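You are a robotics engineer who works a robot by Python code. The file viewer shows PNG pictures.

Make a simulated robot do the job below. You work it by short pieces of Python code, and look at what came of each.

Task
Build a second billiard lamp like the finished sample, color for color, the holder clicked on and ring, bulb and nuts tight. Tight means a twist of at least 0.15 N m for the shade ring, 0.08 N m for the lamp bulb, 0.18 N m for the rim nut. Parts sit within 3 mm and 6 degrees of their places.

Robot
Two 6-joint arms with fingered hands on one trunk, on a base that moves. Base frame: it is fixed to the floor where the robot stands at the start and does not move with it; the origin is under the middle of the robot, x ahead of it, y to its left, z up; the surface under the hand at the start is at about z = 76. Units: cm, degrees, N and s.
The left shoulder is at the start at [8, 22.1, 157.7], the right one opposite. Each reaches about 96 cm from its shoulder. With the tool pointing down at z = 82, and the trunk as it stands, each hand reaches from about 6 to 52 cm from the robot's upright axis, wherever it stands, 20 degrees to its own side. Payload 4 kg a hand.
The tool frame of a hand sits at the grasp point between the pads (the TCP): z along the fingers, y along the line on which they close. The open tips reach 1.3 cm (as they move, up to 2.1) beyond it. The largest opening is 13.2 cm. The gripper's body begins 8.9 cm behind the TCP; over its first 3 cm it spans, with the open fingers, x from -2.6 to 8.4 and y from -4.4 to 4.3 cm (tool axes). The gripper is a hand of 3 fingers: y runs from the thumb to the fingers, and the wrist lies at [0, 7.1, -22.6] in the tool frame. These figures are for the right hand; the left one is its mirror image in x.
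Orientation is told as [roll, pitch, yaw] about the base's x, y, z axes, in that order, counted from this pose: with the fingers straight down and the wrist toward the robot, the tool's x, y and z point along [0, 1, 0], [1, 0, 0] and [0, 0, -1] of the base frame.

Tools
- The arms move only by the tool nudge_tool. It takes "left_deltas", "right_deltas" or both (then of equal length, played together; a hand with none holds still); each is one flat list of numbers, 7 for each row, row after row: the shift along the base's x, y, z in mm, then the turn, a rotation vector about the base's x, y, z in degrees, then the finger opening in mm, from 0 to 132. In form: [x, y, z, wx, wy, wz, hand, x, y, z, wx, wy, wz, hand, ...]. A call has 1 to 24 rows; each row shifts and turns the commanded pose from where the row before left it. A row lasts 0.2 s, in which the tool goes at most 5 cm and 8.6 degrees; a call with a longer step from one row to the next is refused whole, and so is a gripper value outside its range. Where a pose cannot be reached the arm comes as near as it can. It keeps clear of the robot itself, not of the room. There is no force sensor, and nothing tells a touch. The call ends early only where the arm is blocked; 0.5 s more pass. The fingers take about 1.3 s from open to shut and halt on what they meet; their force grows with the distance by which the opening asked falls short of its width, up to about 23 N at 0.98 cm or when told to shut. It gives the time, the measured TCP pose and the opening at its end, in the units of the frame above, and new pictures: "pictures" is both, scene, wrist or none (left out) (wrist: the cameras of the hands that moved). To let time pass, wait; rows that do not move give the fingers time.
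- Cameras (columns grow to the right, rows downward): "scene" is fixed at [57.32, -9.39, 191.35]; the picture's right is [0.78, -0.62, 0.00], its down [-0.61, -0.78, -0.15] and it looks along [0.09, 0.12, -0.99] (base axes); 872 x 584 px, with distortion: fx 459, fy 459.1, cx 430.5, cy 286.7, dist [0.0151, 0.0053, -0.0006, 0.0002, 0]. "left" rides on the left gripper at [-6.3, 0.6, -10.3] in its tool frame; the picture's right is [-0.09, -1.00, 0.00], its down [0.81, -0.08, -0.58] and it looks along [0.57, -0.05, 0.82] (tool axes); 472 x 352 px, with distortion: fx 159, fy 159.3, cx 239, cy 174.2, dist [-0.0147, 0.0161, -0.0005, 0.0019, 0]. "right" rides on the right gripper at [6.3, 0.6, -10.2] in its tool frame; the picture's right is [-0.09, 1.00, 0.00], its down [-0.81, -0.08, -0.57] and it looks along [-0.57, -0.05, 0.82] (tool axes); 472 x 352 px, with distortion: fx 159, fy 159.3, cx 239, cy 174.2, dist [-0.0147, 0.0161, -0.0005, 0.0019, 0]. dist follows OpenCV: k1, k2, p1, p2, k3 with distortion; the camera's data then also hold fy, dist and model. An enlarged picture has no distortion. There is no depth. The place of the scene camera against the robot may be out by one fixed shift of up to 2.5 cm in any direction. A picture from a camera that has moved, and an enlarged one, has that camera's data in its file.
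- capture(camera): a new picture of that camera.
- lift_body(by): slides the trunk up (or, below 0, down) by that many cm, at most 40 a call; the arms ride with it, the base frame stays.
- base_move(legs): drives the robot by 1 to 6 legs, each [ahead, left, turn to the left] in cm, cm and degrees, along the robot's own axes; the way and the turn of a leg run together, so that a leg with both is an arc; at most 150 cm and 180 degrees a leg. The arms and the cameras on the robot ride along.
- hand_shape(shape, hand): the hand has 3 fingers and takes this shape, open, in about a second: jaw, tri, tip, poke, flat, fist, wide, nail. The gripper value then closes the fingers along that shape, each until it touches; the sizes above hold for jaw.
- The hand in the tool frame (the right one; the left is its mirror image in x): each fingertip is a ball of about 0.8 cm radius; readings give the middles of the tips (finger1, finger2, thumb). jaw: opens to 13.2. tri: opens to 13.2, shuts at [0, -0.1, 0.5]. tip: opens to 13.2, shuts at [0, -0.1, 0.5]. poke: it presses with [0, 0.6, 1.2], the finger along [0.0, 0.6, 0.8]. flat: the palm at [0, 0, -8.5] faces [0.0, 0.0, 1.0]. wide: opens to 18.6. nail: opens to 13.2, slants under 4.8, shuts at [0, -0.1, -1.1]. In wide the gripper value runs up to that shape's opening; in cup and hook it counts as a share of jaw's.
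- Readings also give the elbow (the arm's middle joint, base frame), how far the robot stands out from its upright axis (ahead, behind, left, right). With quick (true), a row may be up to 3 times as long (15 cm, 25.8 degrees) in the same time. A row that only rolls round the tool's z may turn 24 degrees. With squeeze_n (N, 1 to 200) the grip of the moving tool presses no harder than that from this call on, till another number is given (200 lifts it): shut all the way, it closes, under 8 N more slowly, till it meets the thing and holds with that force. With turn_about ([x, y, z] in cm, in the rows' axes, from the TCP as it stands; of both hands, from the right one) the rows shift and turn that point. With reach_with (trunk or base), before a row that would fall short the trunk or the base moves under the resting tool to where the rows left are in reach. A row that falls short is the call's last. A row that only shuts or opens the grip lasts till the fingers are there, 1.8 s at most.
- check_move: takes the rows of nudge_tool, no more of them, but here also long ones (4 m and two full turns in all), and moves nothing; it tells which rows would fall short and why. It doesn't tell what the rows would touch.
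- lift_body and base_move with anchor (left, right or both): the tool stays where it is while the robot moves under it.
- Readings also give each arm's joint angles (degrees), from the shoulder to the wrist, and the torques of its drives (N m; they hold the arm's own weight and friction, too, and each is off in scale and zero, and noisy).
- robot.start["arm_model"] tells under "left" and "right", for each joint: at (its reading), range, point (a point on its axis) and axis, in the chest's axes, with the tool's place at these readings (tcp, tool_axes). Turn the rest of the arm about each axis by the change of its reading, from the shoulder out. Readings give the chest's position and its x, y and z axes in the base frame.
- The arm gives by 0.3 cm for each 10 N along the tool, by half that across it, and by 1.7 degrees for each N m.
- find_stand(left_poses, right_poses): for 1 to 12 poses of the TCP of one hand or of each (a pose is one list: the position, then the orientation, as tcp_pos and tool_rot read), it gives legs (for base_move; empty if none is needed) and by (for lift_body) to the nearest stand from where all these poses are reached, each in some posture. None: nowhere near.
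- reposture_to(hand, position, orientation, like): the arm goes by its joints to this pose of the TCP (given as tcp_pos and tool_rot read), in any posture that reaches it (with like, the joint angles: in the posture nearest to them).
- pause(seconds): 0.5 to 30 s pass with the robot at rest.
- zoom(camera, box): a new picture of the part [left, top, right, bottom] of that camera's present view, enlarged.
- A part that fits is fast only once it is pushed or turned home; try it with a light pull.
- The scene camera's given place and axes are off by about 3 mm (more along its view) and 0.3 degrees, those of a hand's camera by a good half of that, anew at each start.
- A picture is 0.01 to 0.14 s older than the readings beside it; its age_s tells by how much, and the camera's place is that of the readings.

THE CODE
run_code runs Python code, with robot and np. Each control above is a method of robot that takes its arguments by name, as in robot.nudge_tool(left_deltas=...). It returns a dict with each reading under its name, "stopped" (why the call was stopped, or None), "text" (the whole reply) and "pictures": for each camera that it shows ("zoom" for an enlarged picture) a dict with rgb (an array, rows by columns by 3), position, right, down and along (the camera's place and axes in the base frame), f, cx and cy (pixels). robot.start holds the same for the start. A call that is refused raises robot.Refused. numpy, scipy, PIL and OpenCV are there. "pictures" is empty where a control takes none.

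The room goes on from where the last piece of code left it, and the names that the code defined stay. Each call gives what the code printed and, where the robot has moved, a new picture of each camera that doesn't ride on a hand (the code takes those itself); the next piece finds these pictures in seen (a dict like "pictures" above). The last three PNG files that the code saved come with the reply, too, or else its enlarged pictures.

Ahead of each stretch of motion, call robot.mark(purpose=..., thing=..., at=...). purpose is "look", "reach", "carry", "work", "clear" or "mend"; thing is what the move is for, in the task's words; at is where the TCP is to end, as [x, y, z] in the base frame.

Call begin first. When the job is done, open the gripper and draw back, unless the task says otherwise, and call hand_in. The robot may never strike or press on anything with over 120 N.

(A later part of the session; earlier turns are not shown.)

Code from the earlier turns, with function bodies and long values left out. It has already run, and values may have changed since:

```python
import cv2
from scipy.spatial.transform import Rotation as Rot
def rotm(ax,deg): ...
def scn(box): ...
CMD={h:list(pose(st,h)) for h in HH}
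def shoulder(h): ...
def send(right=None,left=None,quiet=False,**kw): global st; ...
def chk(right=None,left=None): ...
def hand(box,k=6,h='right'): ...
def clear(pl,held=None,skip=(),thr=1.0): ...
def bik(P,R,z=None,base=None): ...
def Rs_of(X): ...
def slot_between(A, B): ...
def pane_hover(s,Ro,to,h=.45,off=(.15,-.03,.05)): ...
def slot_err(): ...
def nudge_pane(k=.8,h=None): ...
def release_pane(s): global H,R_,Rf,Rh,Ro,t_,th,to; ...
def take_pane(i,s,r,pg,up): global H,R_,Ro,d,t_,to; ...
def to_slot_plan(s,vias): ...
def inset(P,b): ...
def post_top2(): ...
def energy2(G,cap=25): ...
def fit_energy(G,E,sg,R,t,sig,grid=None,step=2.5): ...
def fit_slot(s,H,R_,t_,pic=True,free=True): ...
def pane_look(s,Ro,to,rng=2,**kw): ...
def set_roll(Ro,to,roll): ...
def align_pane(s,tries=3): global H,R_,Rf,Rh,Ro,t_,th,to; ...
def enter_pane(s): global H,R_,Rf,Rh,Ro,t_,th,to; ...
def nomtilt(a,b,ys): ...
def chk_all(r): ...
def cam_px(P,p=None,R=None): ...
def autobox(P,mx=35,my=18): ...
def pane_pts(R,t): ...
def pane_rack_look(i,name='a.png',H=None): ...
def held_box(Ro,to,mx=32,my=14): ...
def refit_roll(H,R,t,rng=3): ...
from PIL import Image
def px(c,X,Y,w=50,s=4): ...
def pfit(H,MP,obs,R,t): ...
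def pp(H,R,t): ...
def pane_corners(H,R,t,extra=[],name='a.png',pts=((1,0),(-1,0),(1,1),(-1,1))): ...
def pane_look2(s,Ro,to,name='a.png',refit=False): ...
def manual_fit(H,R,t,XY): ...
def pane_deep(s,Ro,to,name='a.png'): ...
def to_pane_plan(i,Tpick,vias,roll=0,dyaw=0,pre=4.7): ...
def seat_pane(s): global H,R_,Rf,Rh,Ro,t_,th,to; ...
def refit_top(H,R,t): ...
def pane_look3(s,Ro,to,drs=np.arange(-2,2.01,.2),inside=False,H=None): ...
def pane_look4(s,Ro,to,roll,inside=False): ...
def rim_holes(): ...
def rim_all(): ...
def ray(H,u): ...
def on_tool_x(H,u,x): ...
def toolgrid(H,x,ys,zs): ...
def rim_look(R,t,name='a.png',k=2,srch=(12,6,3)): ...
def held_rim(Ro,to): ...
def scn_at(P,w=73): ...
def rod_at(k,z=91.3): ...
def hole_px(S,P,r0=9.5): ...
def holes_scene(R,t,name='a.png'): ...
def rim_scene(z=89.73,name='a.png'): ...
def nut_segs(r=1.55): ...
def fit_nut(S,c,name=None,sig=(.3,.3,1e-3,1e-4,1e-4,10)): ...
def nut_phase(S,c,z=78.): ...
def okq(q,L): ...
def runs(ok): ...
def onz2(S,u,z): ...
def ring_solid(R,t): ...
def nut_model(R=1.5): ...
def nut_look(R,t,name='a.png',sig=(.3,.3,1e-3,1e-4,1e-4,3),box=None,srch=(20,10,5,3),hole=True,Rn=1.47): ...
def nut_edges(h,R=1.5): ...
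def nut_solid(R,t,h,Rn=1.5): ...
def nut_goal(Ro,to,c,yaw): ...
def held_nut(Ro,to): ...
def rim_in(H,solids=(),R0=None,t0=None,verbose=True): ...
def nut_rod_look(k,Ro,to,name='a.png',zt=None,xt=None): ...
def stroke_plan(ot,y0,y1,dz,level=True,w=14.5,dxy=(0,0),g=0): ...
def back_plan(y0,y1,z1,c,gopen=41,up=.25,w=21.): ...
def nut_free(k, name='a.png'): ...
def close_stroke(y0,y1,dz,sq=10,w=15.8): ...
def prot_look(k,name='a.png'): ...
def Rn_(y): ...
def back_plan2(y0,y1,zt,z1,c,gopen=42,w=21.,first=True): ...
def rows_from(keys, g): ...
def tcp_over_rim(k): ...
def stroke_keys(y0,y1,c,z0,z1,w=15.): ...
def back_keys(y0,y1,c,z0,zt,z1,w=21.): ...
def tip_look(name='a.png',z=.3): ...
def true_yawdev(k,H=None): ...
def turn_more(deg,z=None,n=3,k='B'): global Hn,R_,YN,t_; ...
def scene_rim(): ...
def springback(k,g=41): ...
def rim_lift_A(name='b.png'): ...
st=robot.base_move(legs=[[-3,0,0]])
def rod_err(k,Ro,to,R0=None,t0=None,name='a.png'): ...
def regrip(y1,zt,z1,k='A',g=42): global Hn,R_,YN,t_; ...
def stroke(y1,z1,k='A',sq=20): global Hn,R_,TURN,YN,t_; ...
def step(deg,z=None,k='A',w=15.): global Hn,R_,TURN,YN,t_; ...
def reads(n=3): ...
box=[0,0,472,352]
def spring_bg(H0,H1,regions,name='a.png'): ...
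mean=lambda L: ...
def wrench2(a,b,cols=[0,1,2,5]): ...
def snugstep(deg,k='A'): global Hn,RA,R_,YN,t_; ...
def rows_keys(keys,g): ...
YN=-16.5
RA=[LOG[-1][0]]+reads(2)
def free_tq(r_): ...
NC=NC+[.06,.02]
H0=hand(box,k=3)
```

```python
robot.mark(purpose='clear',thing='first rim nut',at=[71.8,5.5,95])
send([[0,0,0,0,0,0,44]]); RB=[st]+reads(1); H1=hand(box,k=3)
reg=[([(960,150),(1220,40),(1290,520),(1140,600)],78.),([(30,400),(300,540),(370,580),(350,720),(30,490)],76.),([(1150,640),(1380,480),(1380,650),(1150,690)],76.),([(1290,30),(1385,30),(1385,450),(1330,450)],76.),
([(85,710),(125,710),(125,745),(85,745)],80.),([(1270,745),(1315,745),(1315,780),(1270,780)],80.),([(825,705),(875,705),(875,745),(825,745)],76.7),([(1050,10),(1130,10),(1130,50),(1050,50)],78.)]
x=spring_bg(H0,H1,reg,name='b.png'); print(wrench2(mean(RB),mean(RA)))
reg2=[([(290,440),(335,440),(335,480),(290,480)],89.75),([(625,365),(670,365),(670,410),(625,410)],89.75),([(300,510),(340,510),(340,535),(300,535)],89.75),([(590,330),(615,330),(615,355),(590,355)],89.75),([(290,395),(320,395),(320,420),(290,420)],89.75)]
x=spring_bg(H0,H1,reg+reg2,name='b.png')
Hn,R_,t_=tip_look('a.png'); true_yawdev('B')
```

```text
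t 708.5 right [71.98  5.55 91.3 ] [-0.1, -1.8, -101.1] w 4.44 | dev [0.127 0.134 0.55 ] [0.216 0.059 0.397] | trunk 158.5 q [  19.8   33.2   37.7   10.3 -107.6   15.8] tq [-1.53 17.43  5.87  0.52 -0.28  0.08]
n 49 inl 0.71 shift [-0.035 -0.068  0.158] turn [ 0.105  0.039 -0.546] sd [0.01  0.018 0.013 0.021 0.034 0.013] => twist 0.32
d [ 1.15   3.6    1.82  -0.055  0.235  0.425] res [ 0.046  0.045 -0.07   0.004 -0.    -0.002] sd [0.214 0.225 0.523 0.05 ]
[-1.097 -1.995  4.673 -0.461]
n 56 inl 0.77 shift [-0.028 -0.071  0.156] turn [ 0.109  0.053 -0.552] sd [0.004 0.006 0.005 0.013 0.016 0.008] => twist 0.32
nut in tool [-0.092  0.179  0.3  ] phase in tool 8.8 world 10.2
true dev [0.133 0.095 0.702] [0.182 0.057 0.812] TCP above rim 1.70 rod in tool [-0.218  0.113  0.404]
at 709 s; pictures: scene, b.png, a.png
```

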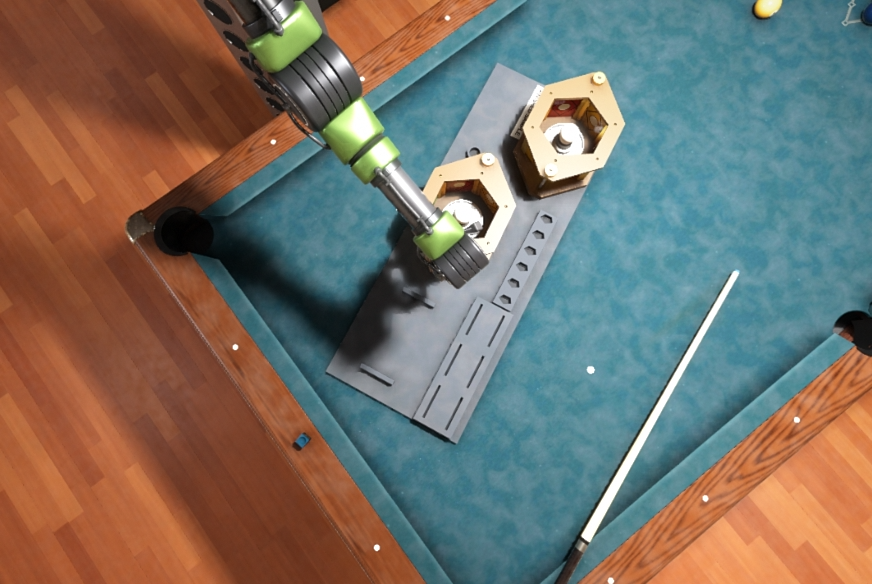

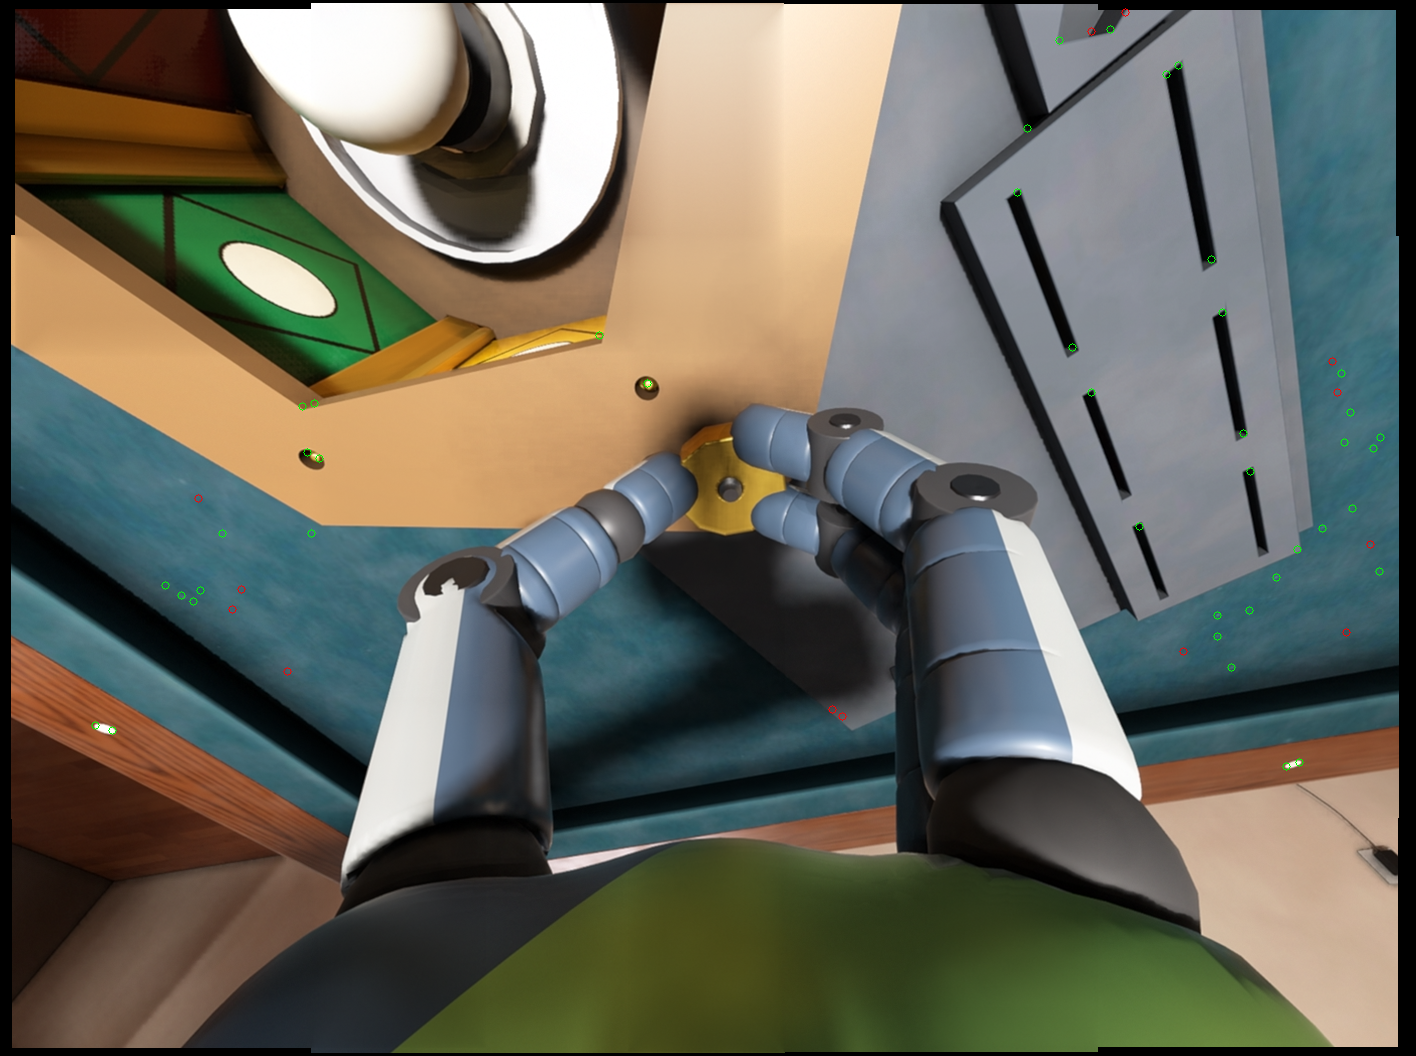

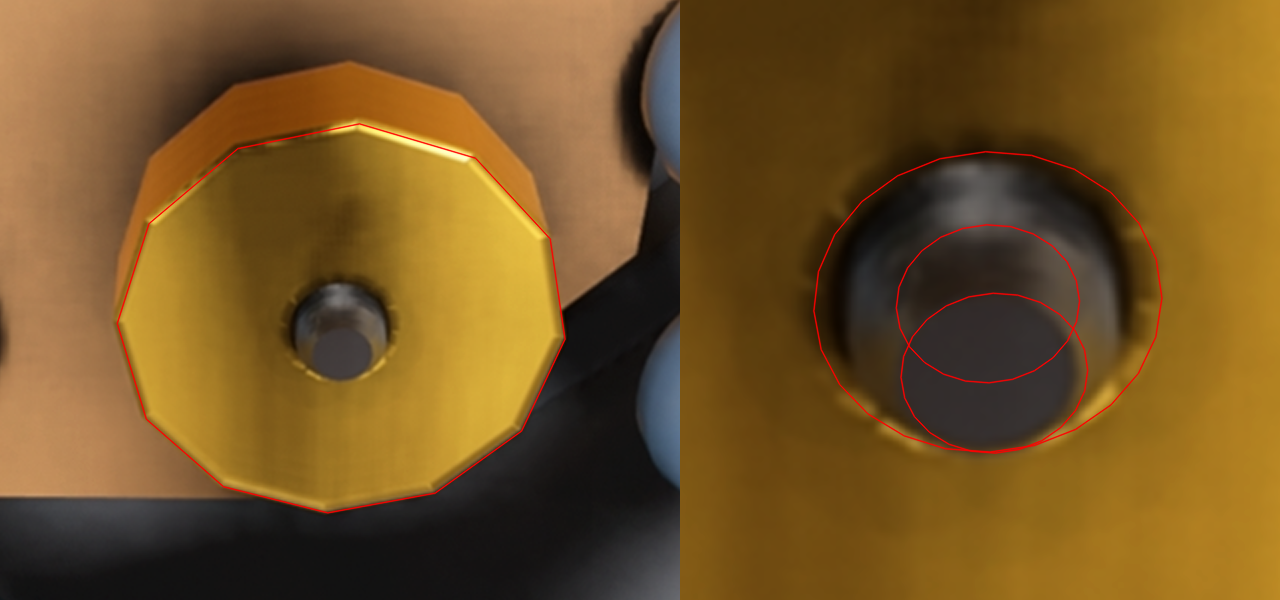

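```python
p0,R0=CMD['right']; pe=np.array([57.,20.,104.]); d=pe-shoulder('right'); d[2]=0; d/=np.linalg.norm(d); ax=np.cross(d,[0,0,1])
for be in(25,35,45):
    print(be,bik(pe[None],(rotm(ax,be)@R0)[None]))
be=40
ts=np.r_[.04,.12,.22,.33,.44,.55,.66,.77,.87,.95,1]
P=[p0,p0+[0,0,.8],p0+[0,0,2.2]]+[np.r_[p0[:2]+(pe-p0)[:2]*t,p0[2]+3.2+(pe[2]-p0[2]-3.2)*(1-(1-t)**1.5)] for t in ts]
Rs=[R0,R0,R0]+[rotm(ax,be*(1-(1-t)**1.4))@R0 for t in ts]; G_=np.r_[44,44,np.interp(ts,[0,.3,1],[44,44,80])]
P=np.array(P); Rk=Rot.from_matrix(np.array(Rs)); r=np.c_[np.diff(P,axis=0)*10,(Rk[1:]*Rk[:-1].inv()).as_rotvec(degrees=True),G_]
q,L=bik(P,np.array(Rs)); print(np.round(q[:,4])); print(np.round(r,1)); chk(r)
Pi=np.array([a+(b-a)*t for a,b in zip(P[:-1],P[1:]) for t in np.arange(6)/6]); clear(dict(P=Pi+[.13,.1,.7],R=np.repeat(np.array(Rs[1:]),6,0),G=np.repeat(G_,6)))
```

```text
25 (array([[  38.527,   -9.953,  117.298,   -1.656, -120.271,   -2.895]]), array([43.88]))
35 (array([[  38.511,  -16.5  ,  121.146,   -1.506, -107.578,   -2.465]]), array([41.941]))
45 (array([[ 38.485, -22.832, 122.927,  -1.455, -93.033,  -2.029]]), array([41.027]))
[-105. -108. -111. -116. -118. -118. -118. -116. -113. -110. -107. -104. -101. -101.]
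[[  0.    0.    8.    0.    0.    0.   44. ]
 [  0.    0.   14.    0.    0.    0.   44. ]
 [ -5.9   5.8  16.   -2.2   0.5  -0.   44. ]
 [-11.9  11.7  11.6  -4.2   1.1   0.   44. ]
 [-14.9  14.6  13.7  -5.    1.3  -0.   44. ]
 [-16.3  16.   14.1  -5.3   1.3   0.   45.5]
 [-16.3  16.   13.   -4.9   1.2  -0.   51.2]
 [-16.3  16.   11.8  -4.5   1.1   0.   56.9]
 [-16.3  16.   10.4  -4.1   1.    0.   62.5]
 [-16.3  16.    8.8  -3.6   0.9  -0.   68.2]
 [-14.9  14.6   6.4  -2.7   0.7  -0.   73.3]
 [-11.9  11.7   3.6  -1.6   0.4   0.   77.4]
 [ -7.4   7.3   1.1  -0.6   0.1  -0.   80. ]]
right hand would fall short: row 3, 4, 5, 6, 7, 8, 9, 10, 11, 12, 13 (row 3: joint 5 at its end (1 is at the shoulder); short by 0.8 cm and 1.0 degrees; another posture of the arm reaches the last pose; with reach_with the robot looks for a place from which the rows are in reach)
clear {'rodB': (1.96, 0.04, 13), 'post3': (1.6, 0.0, 26), 'pane_2': (1.26, 0.0, 38), 'rim': (-0.06, 0.0, 38), 'nut1': (0.77, 0.0, 13)}
at 709 s; pictures: scene
```

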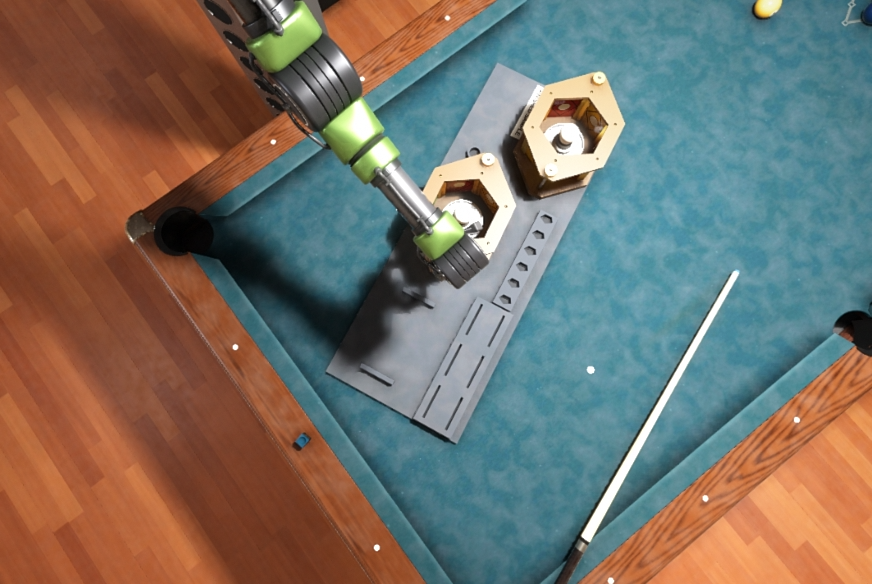

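```python
keys=[([0,0,.8],0),([0,0,2.1],0),([0,0,3.6],6),([-.8,.2,5.2],14),([-2.4,1.2,6.9],22),([-4.6,3,8.4],29),([-7.1,5.4,9.8],34.5),([-9.6,8.1,11],38.5),([-12,10.8,12],41),([-13.9,13,12.7],42.5),([-14.8,14.1,13],43)]
P=np.array([p0]+[p0+k[0] for k in keys]); Rs=np.array([R0]+[rotm(ax,k[1])@R0 for k in keys]); G_=np.r_[44,44,44,np.linspace(48,80,8)]
Rk=Rot.from_matrix(Rs); r=np.c_[np.diff(P,axis=0)*10,(Rk[1:]*Rk[:-1].inv()).as_rotvec(degrees=True),G_]
q,L=bik(P,Rs); print(np.round(q[:,4])); chk(r)
Pi=np.array([a+(b-a)*t for a,b in zip(P[:-1],P[1:]) for t in np.arange(6)/6]); 
pl=dict(P=Pi+[.13,.1,.7],R=np.repeat(Rs[1:],6,0),G=np.repeat(G_,6)); clear(pl); clear({k:v[12:] for k,v in pl.items()})
```

```text
[-105. -108. -111. -113. -112. -110. -107. -104. -101.  -98.  -97.  -96.]
every row is in reach
clear {'rodB': (1.96, 0.05, 13), 'post3': (1.6, 0.0, 26), 'pane_2': (1.26, 0.0, 38), 'rim': (-0.06, 0.0, 38), 'nut1': (0.77, 0.0, 13)}
clear {'rodB': (2.23, 0.0, 26), 'rim': (1.71, 0.0, 38), 'nut1': (1.42, 0.0, 26)}
at 709 s; pictures: scene
```

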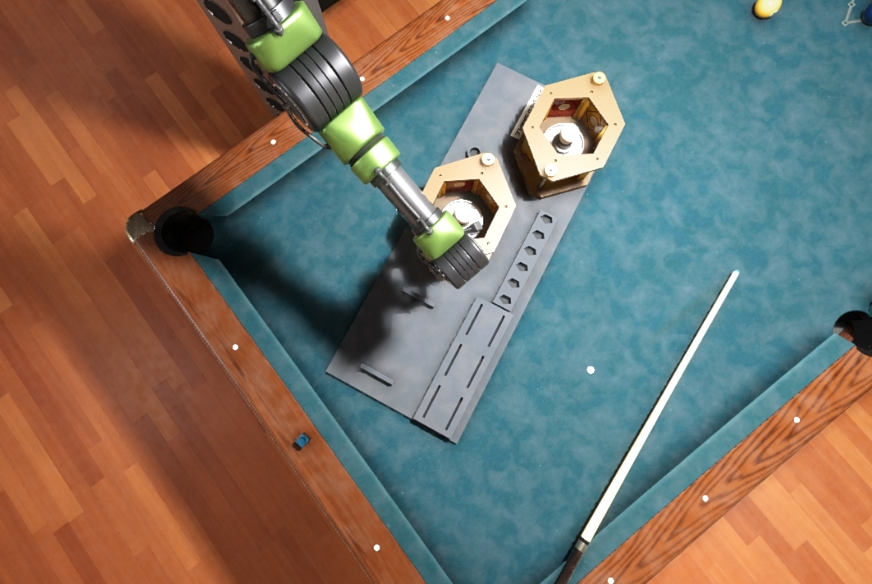

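```python
robot.mark(purpose='clear',thing='billiard lamp',at=[57.2,19.7,104.4])
send(r)
S=scn([395,55,640,295]); Image.fromarray(S['rgb']).save('a.png'); print(S['rgb'].shape)
H=hand([0,0,472,352],k=3); Image.fromarray(H['rgb']).save('b.png')
```

```text
t 711.7 right [ 57.26  19.58 104.42] [-3.1, -44.8, -100.0] w 7.87 | dev [0.207 0.064 0.67 ] [0.209 0.365 0.018] | trunk 158.42 q [ 38.  -20.8 122.7  -2.1 -97.   -1.5] tq [-0.78  2.27  8.05  0.43  0.12  0.1 ]
(583, 872, 3)
at 712 s; pictures: scene, a.png, b.png
```

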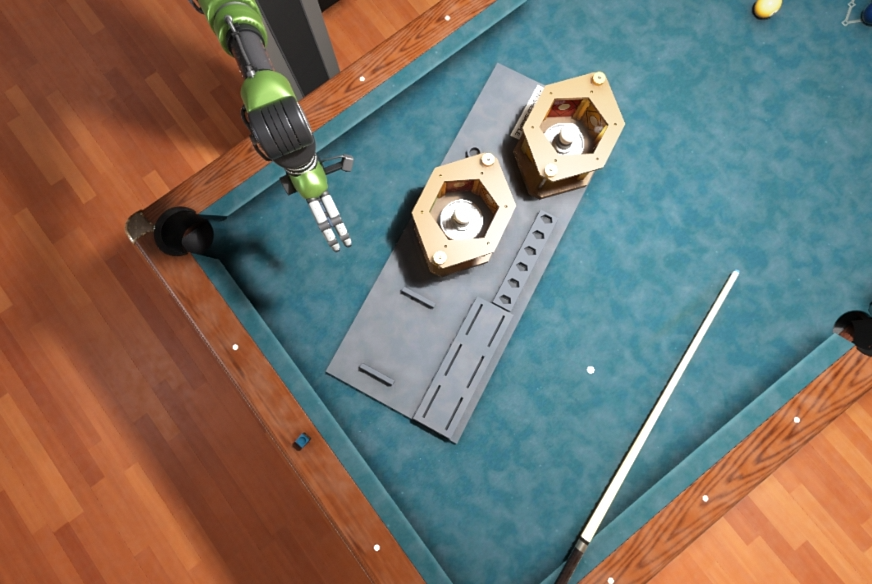

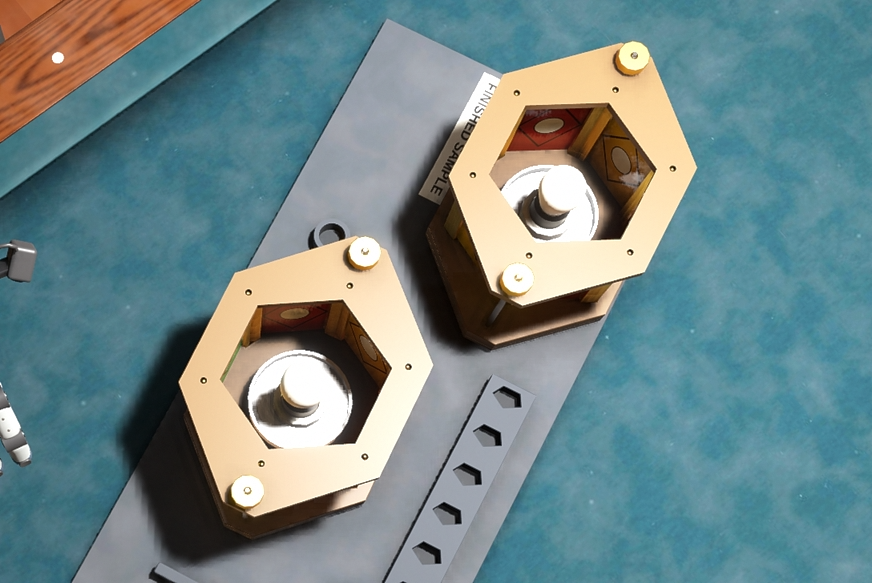

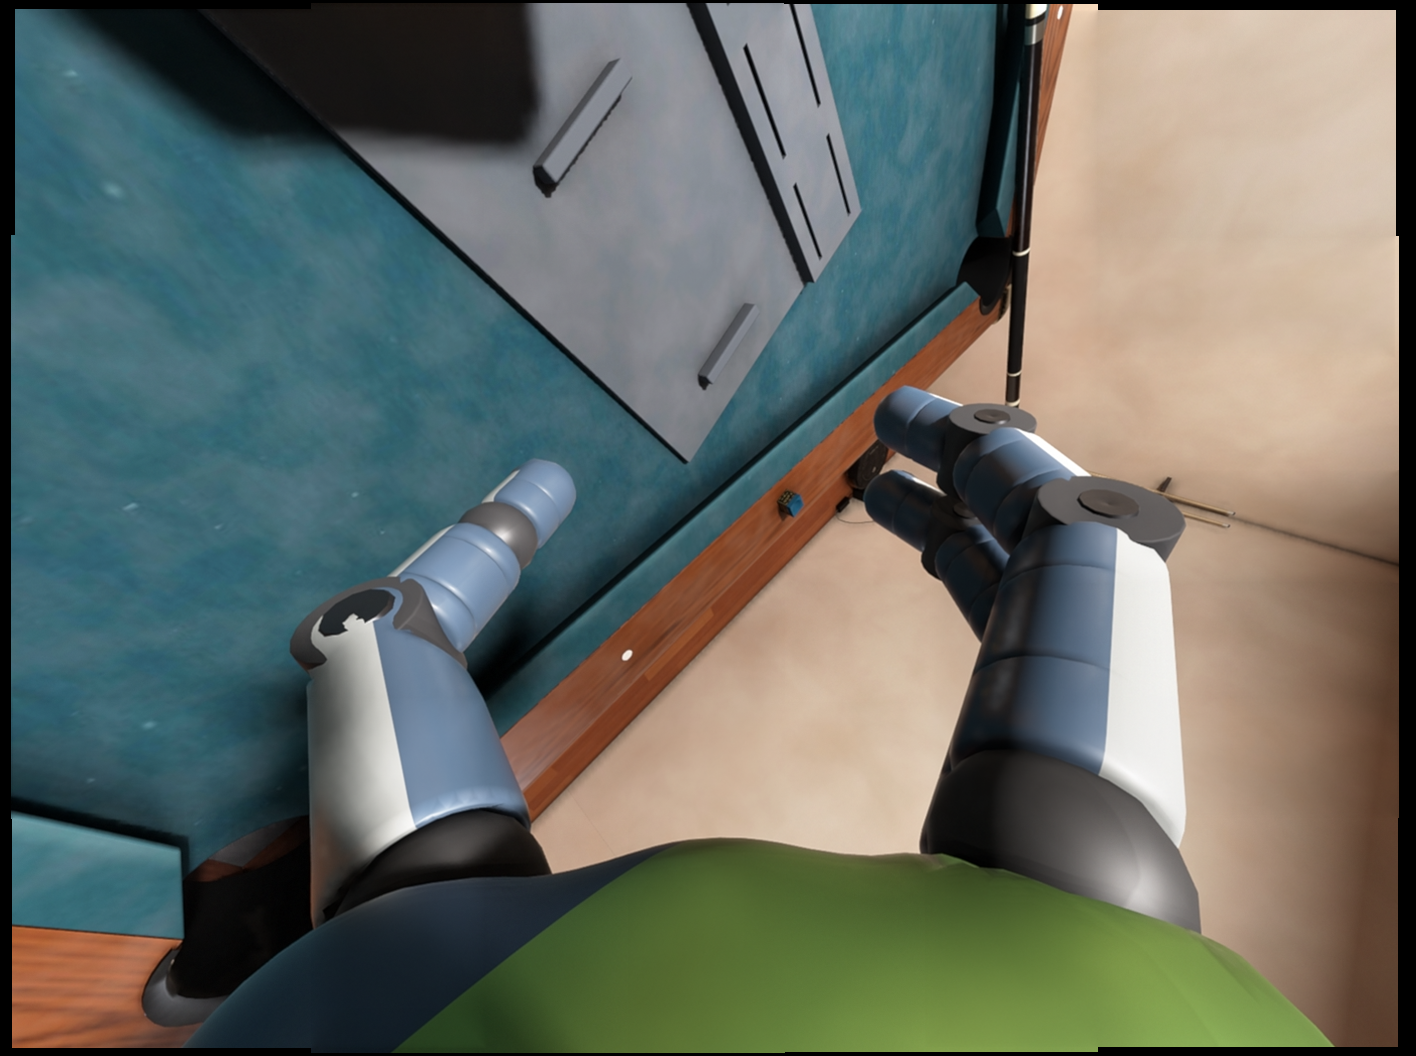

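```python
a=robot.zoom(camera='scene',box=[395,145,540,285])['pictures']['zoom']['rgb']; b=robot.zoom(camera='scene',box=[495,62,640,202])['pictures']['zoom']['rgb']
g=lambda im:(255*(im/255.)**.75).astype(np.uint8)
Image.fromarray(np.hstack([g(a)[:,100:780],g(b)[:,100:780]])).save('a.png')
s0=robot.start['pictures']['scene']['rgb']; s1=robot.capture(camera='scene')['pictures']['scene']['rgb']
Image.fromarray(np.vstack([s0,s1])).save('b.png')
Image.fromarray(cv2.resize(robot.capture(camera='left')['pictures']['left']['rgb'],None,fx=2,fy=2)).save('c.png')
S=scene_rim(); print(st['left_width'],st['right_width'],st['left_tcp_pos'],st['right_tcp_pos'])
```

```text
scene rim [-0.036 -0.073  0.   ] -0.33603857603858484
5.96 7.87 [164.53, 17.18, 138.44] [57.26, 19.58, 104.42]
at 712 s; pictures: a.png, b.png, c.png
```

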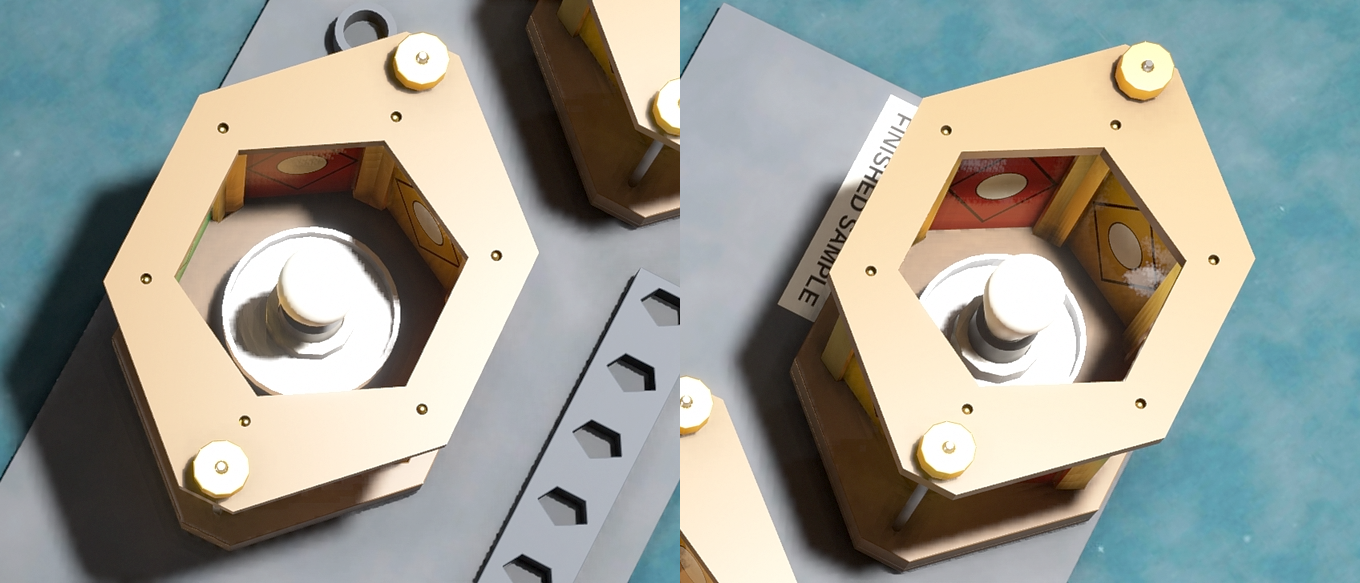

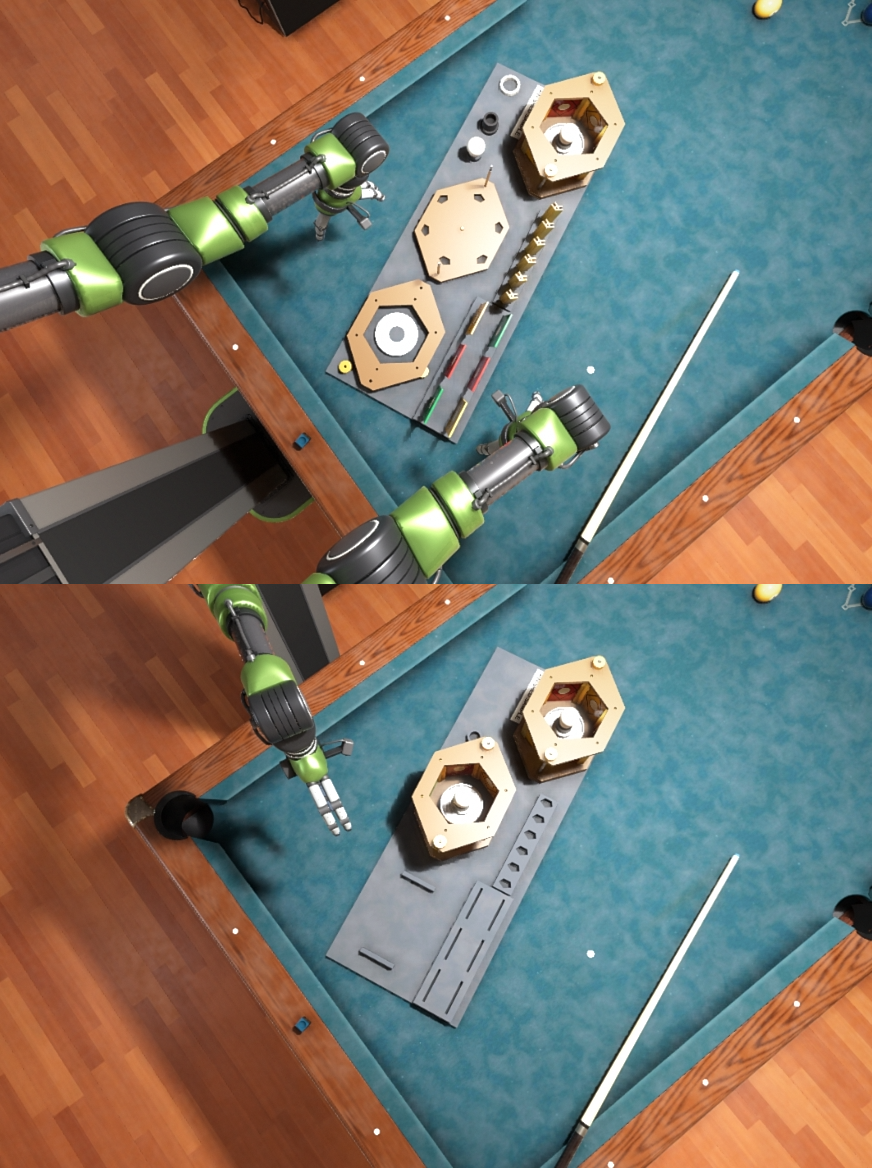

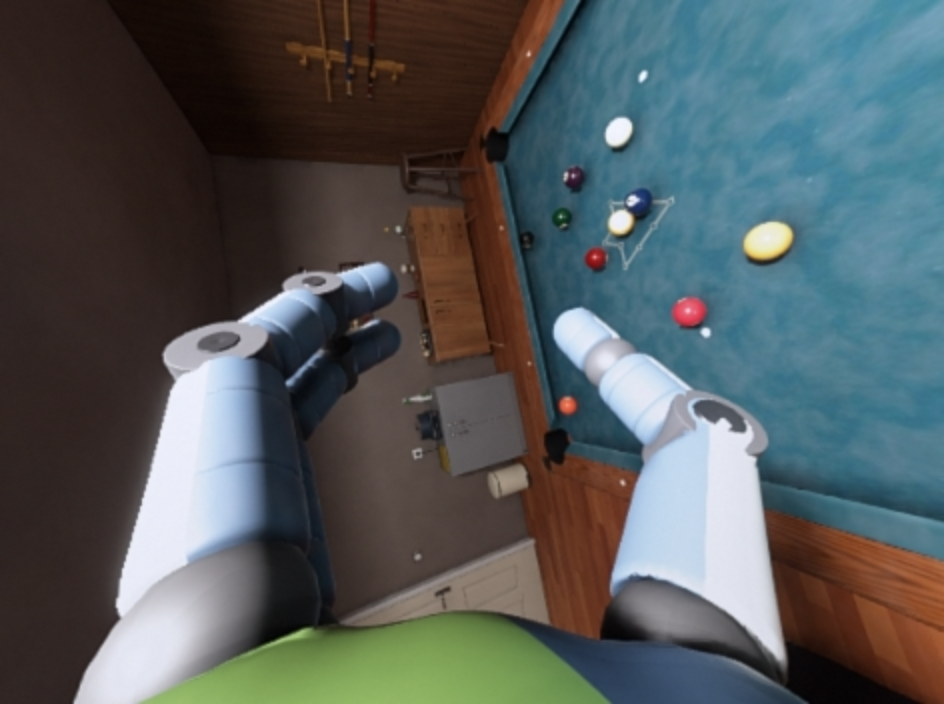

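```python
c0=cv2.resize(s0[0:110,200:400],None,fx=4,fy=4,interpolation=cv2.INTER_CUBIC); c1=cv2.resize(s1[0:110,200:400],None,fx=4,fy=4,interpolation=cv2.INTER_CUBIC)
Image.fromarray(np.vstack([g(c0),g(c1)])).save('a.png')
P0=robot.start['pictures']['scene']
for u in [(285,36),(338,4),(250,3)]:
    print(u,[np.round(onz2(P0,np.array(u,float),z),0) for z in(0,30,60)])
print(st['robot x, y, heading'],st['stands out'])
```

```text
(285, 36) [array([ 95., 146.,   0.]), array([ 89., 121.,  30.]), array([83., 97., 60.])]
(338, 4) [array([124., 144.,   0.]), array([113., 120.,  30.]), array([103.,  96.,  60.])]
(250, 3) [array([ 92., 170.,   0.]), array([ 87., 142.,  30.]), array([ 81., 113.,  60.])]
[82.47, 70.69, -65.7] [86.3, 29.0, 55.1, 48.6]
at 712 s; pictures: a.png
```

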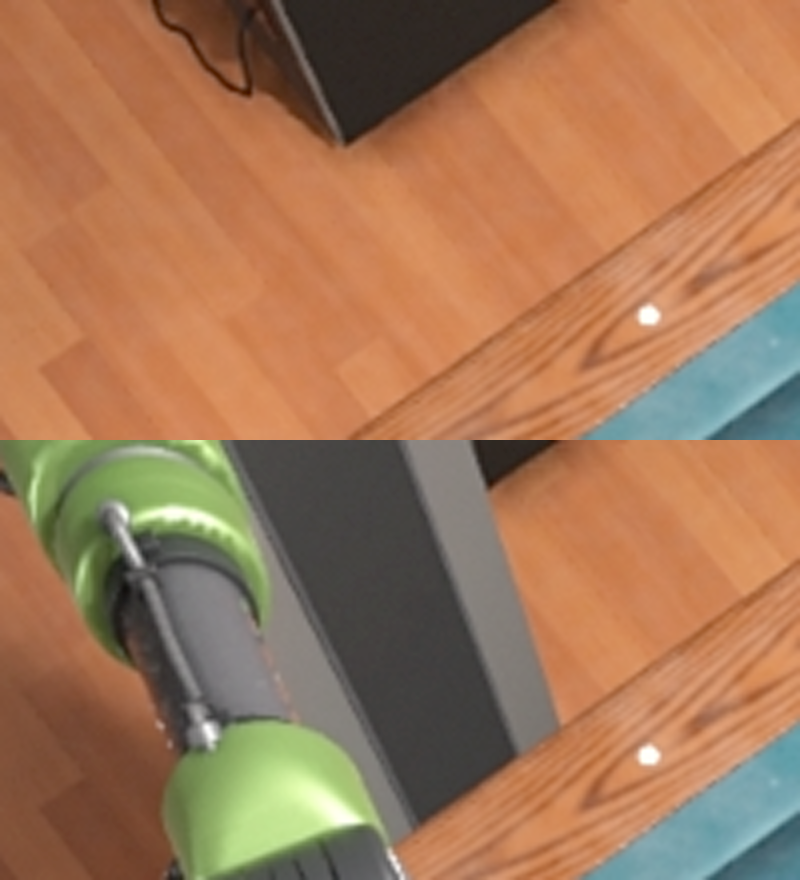

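Request:
hand_in()

```text
Handed in.
```

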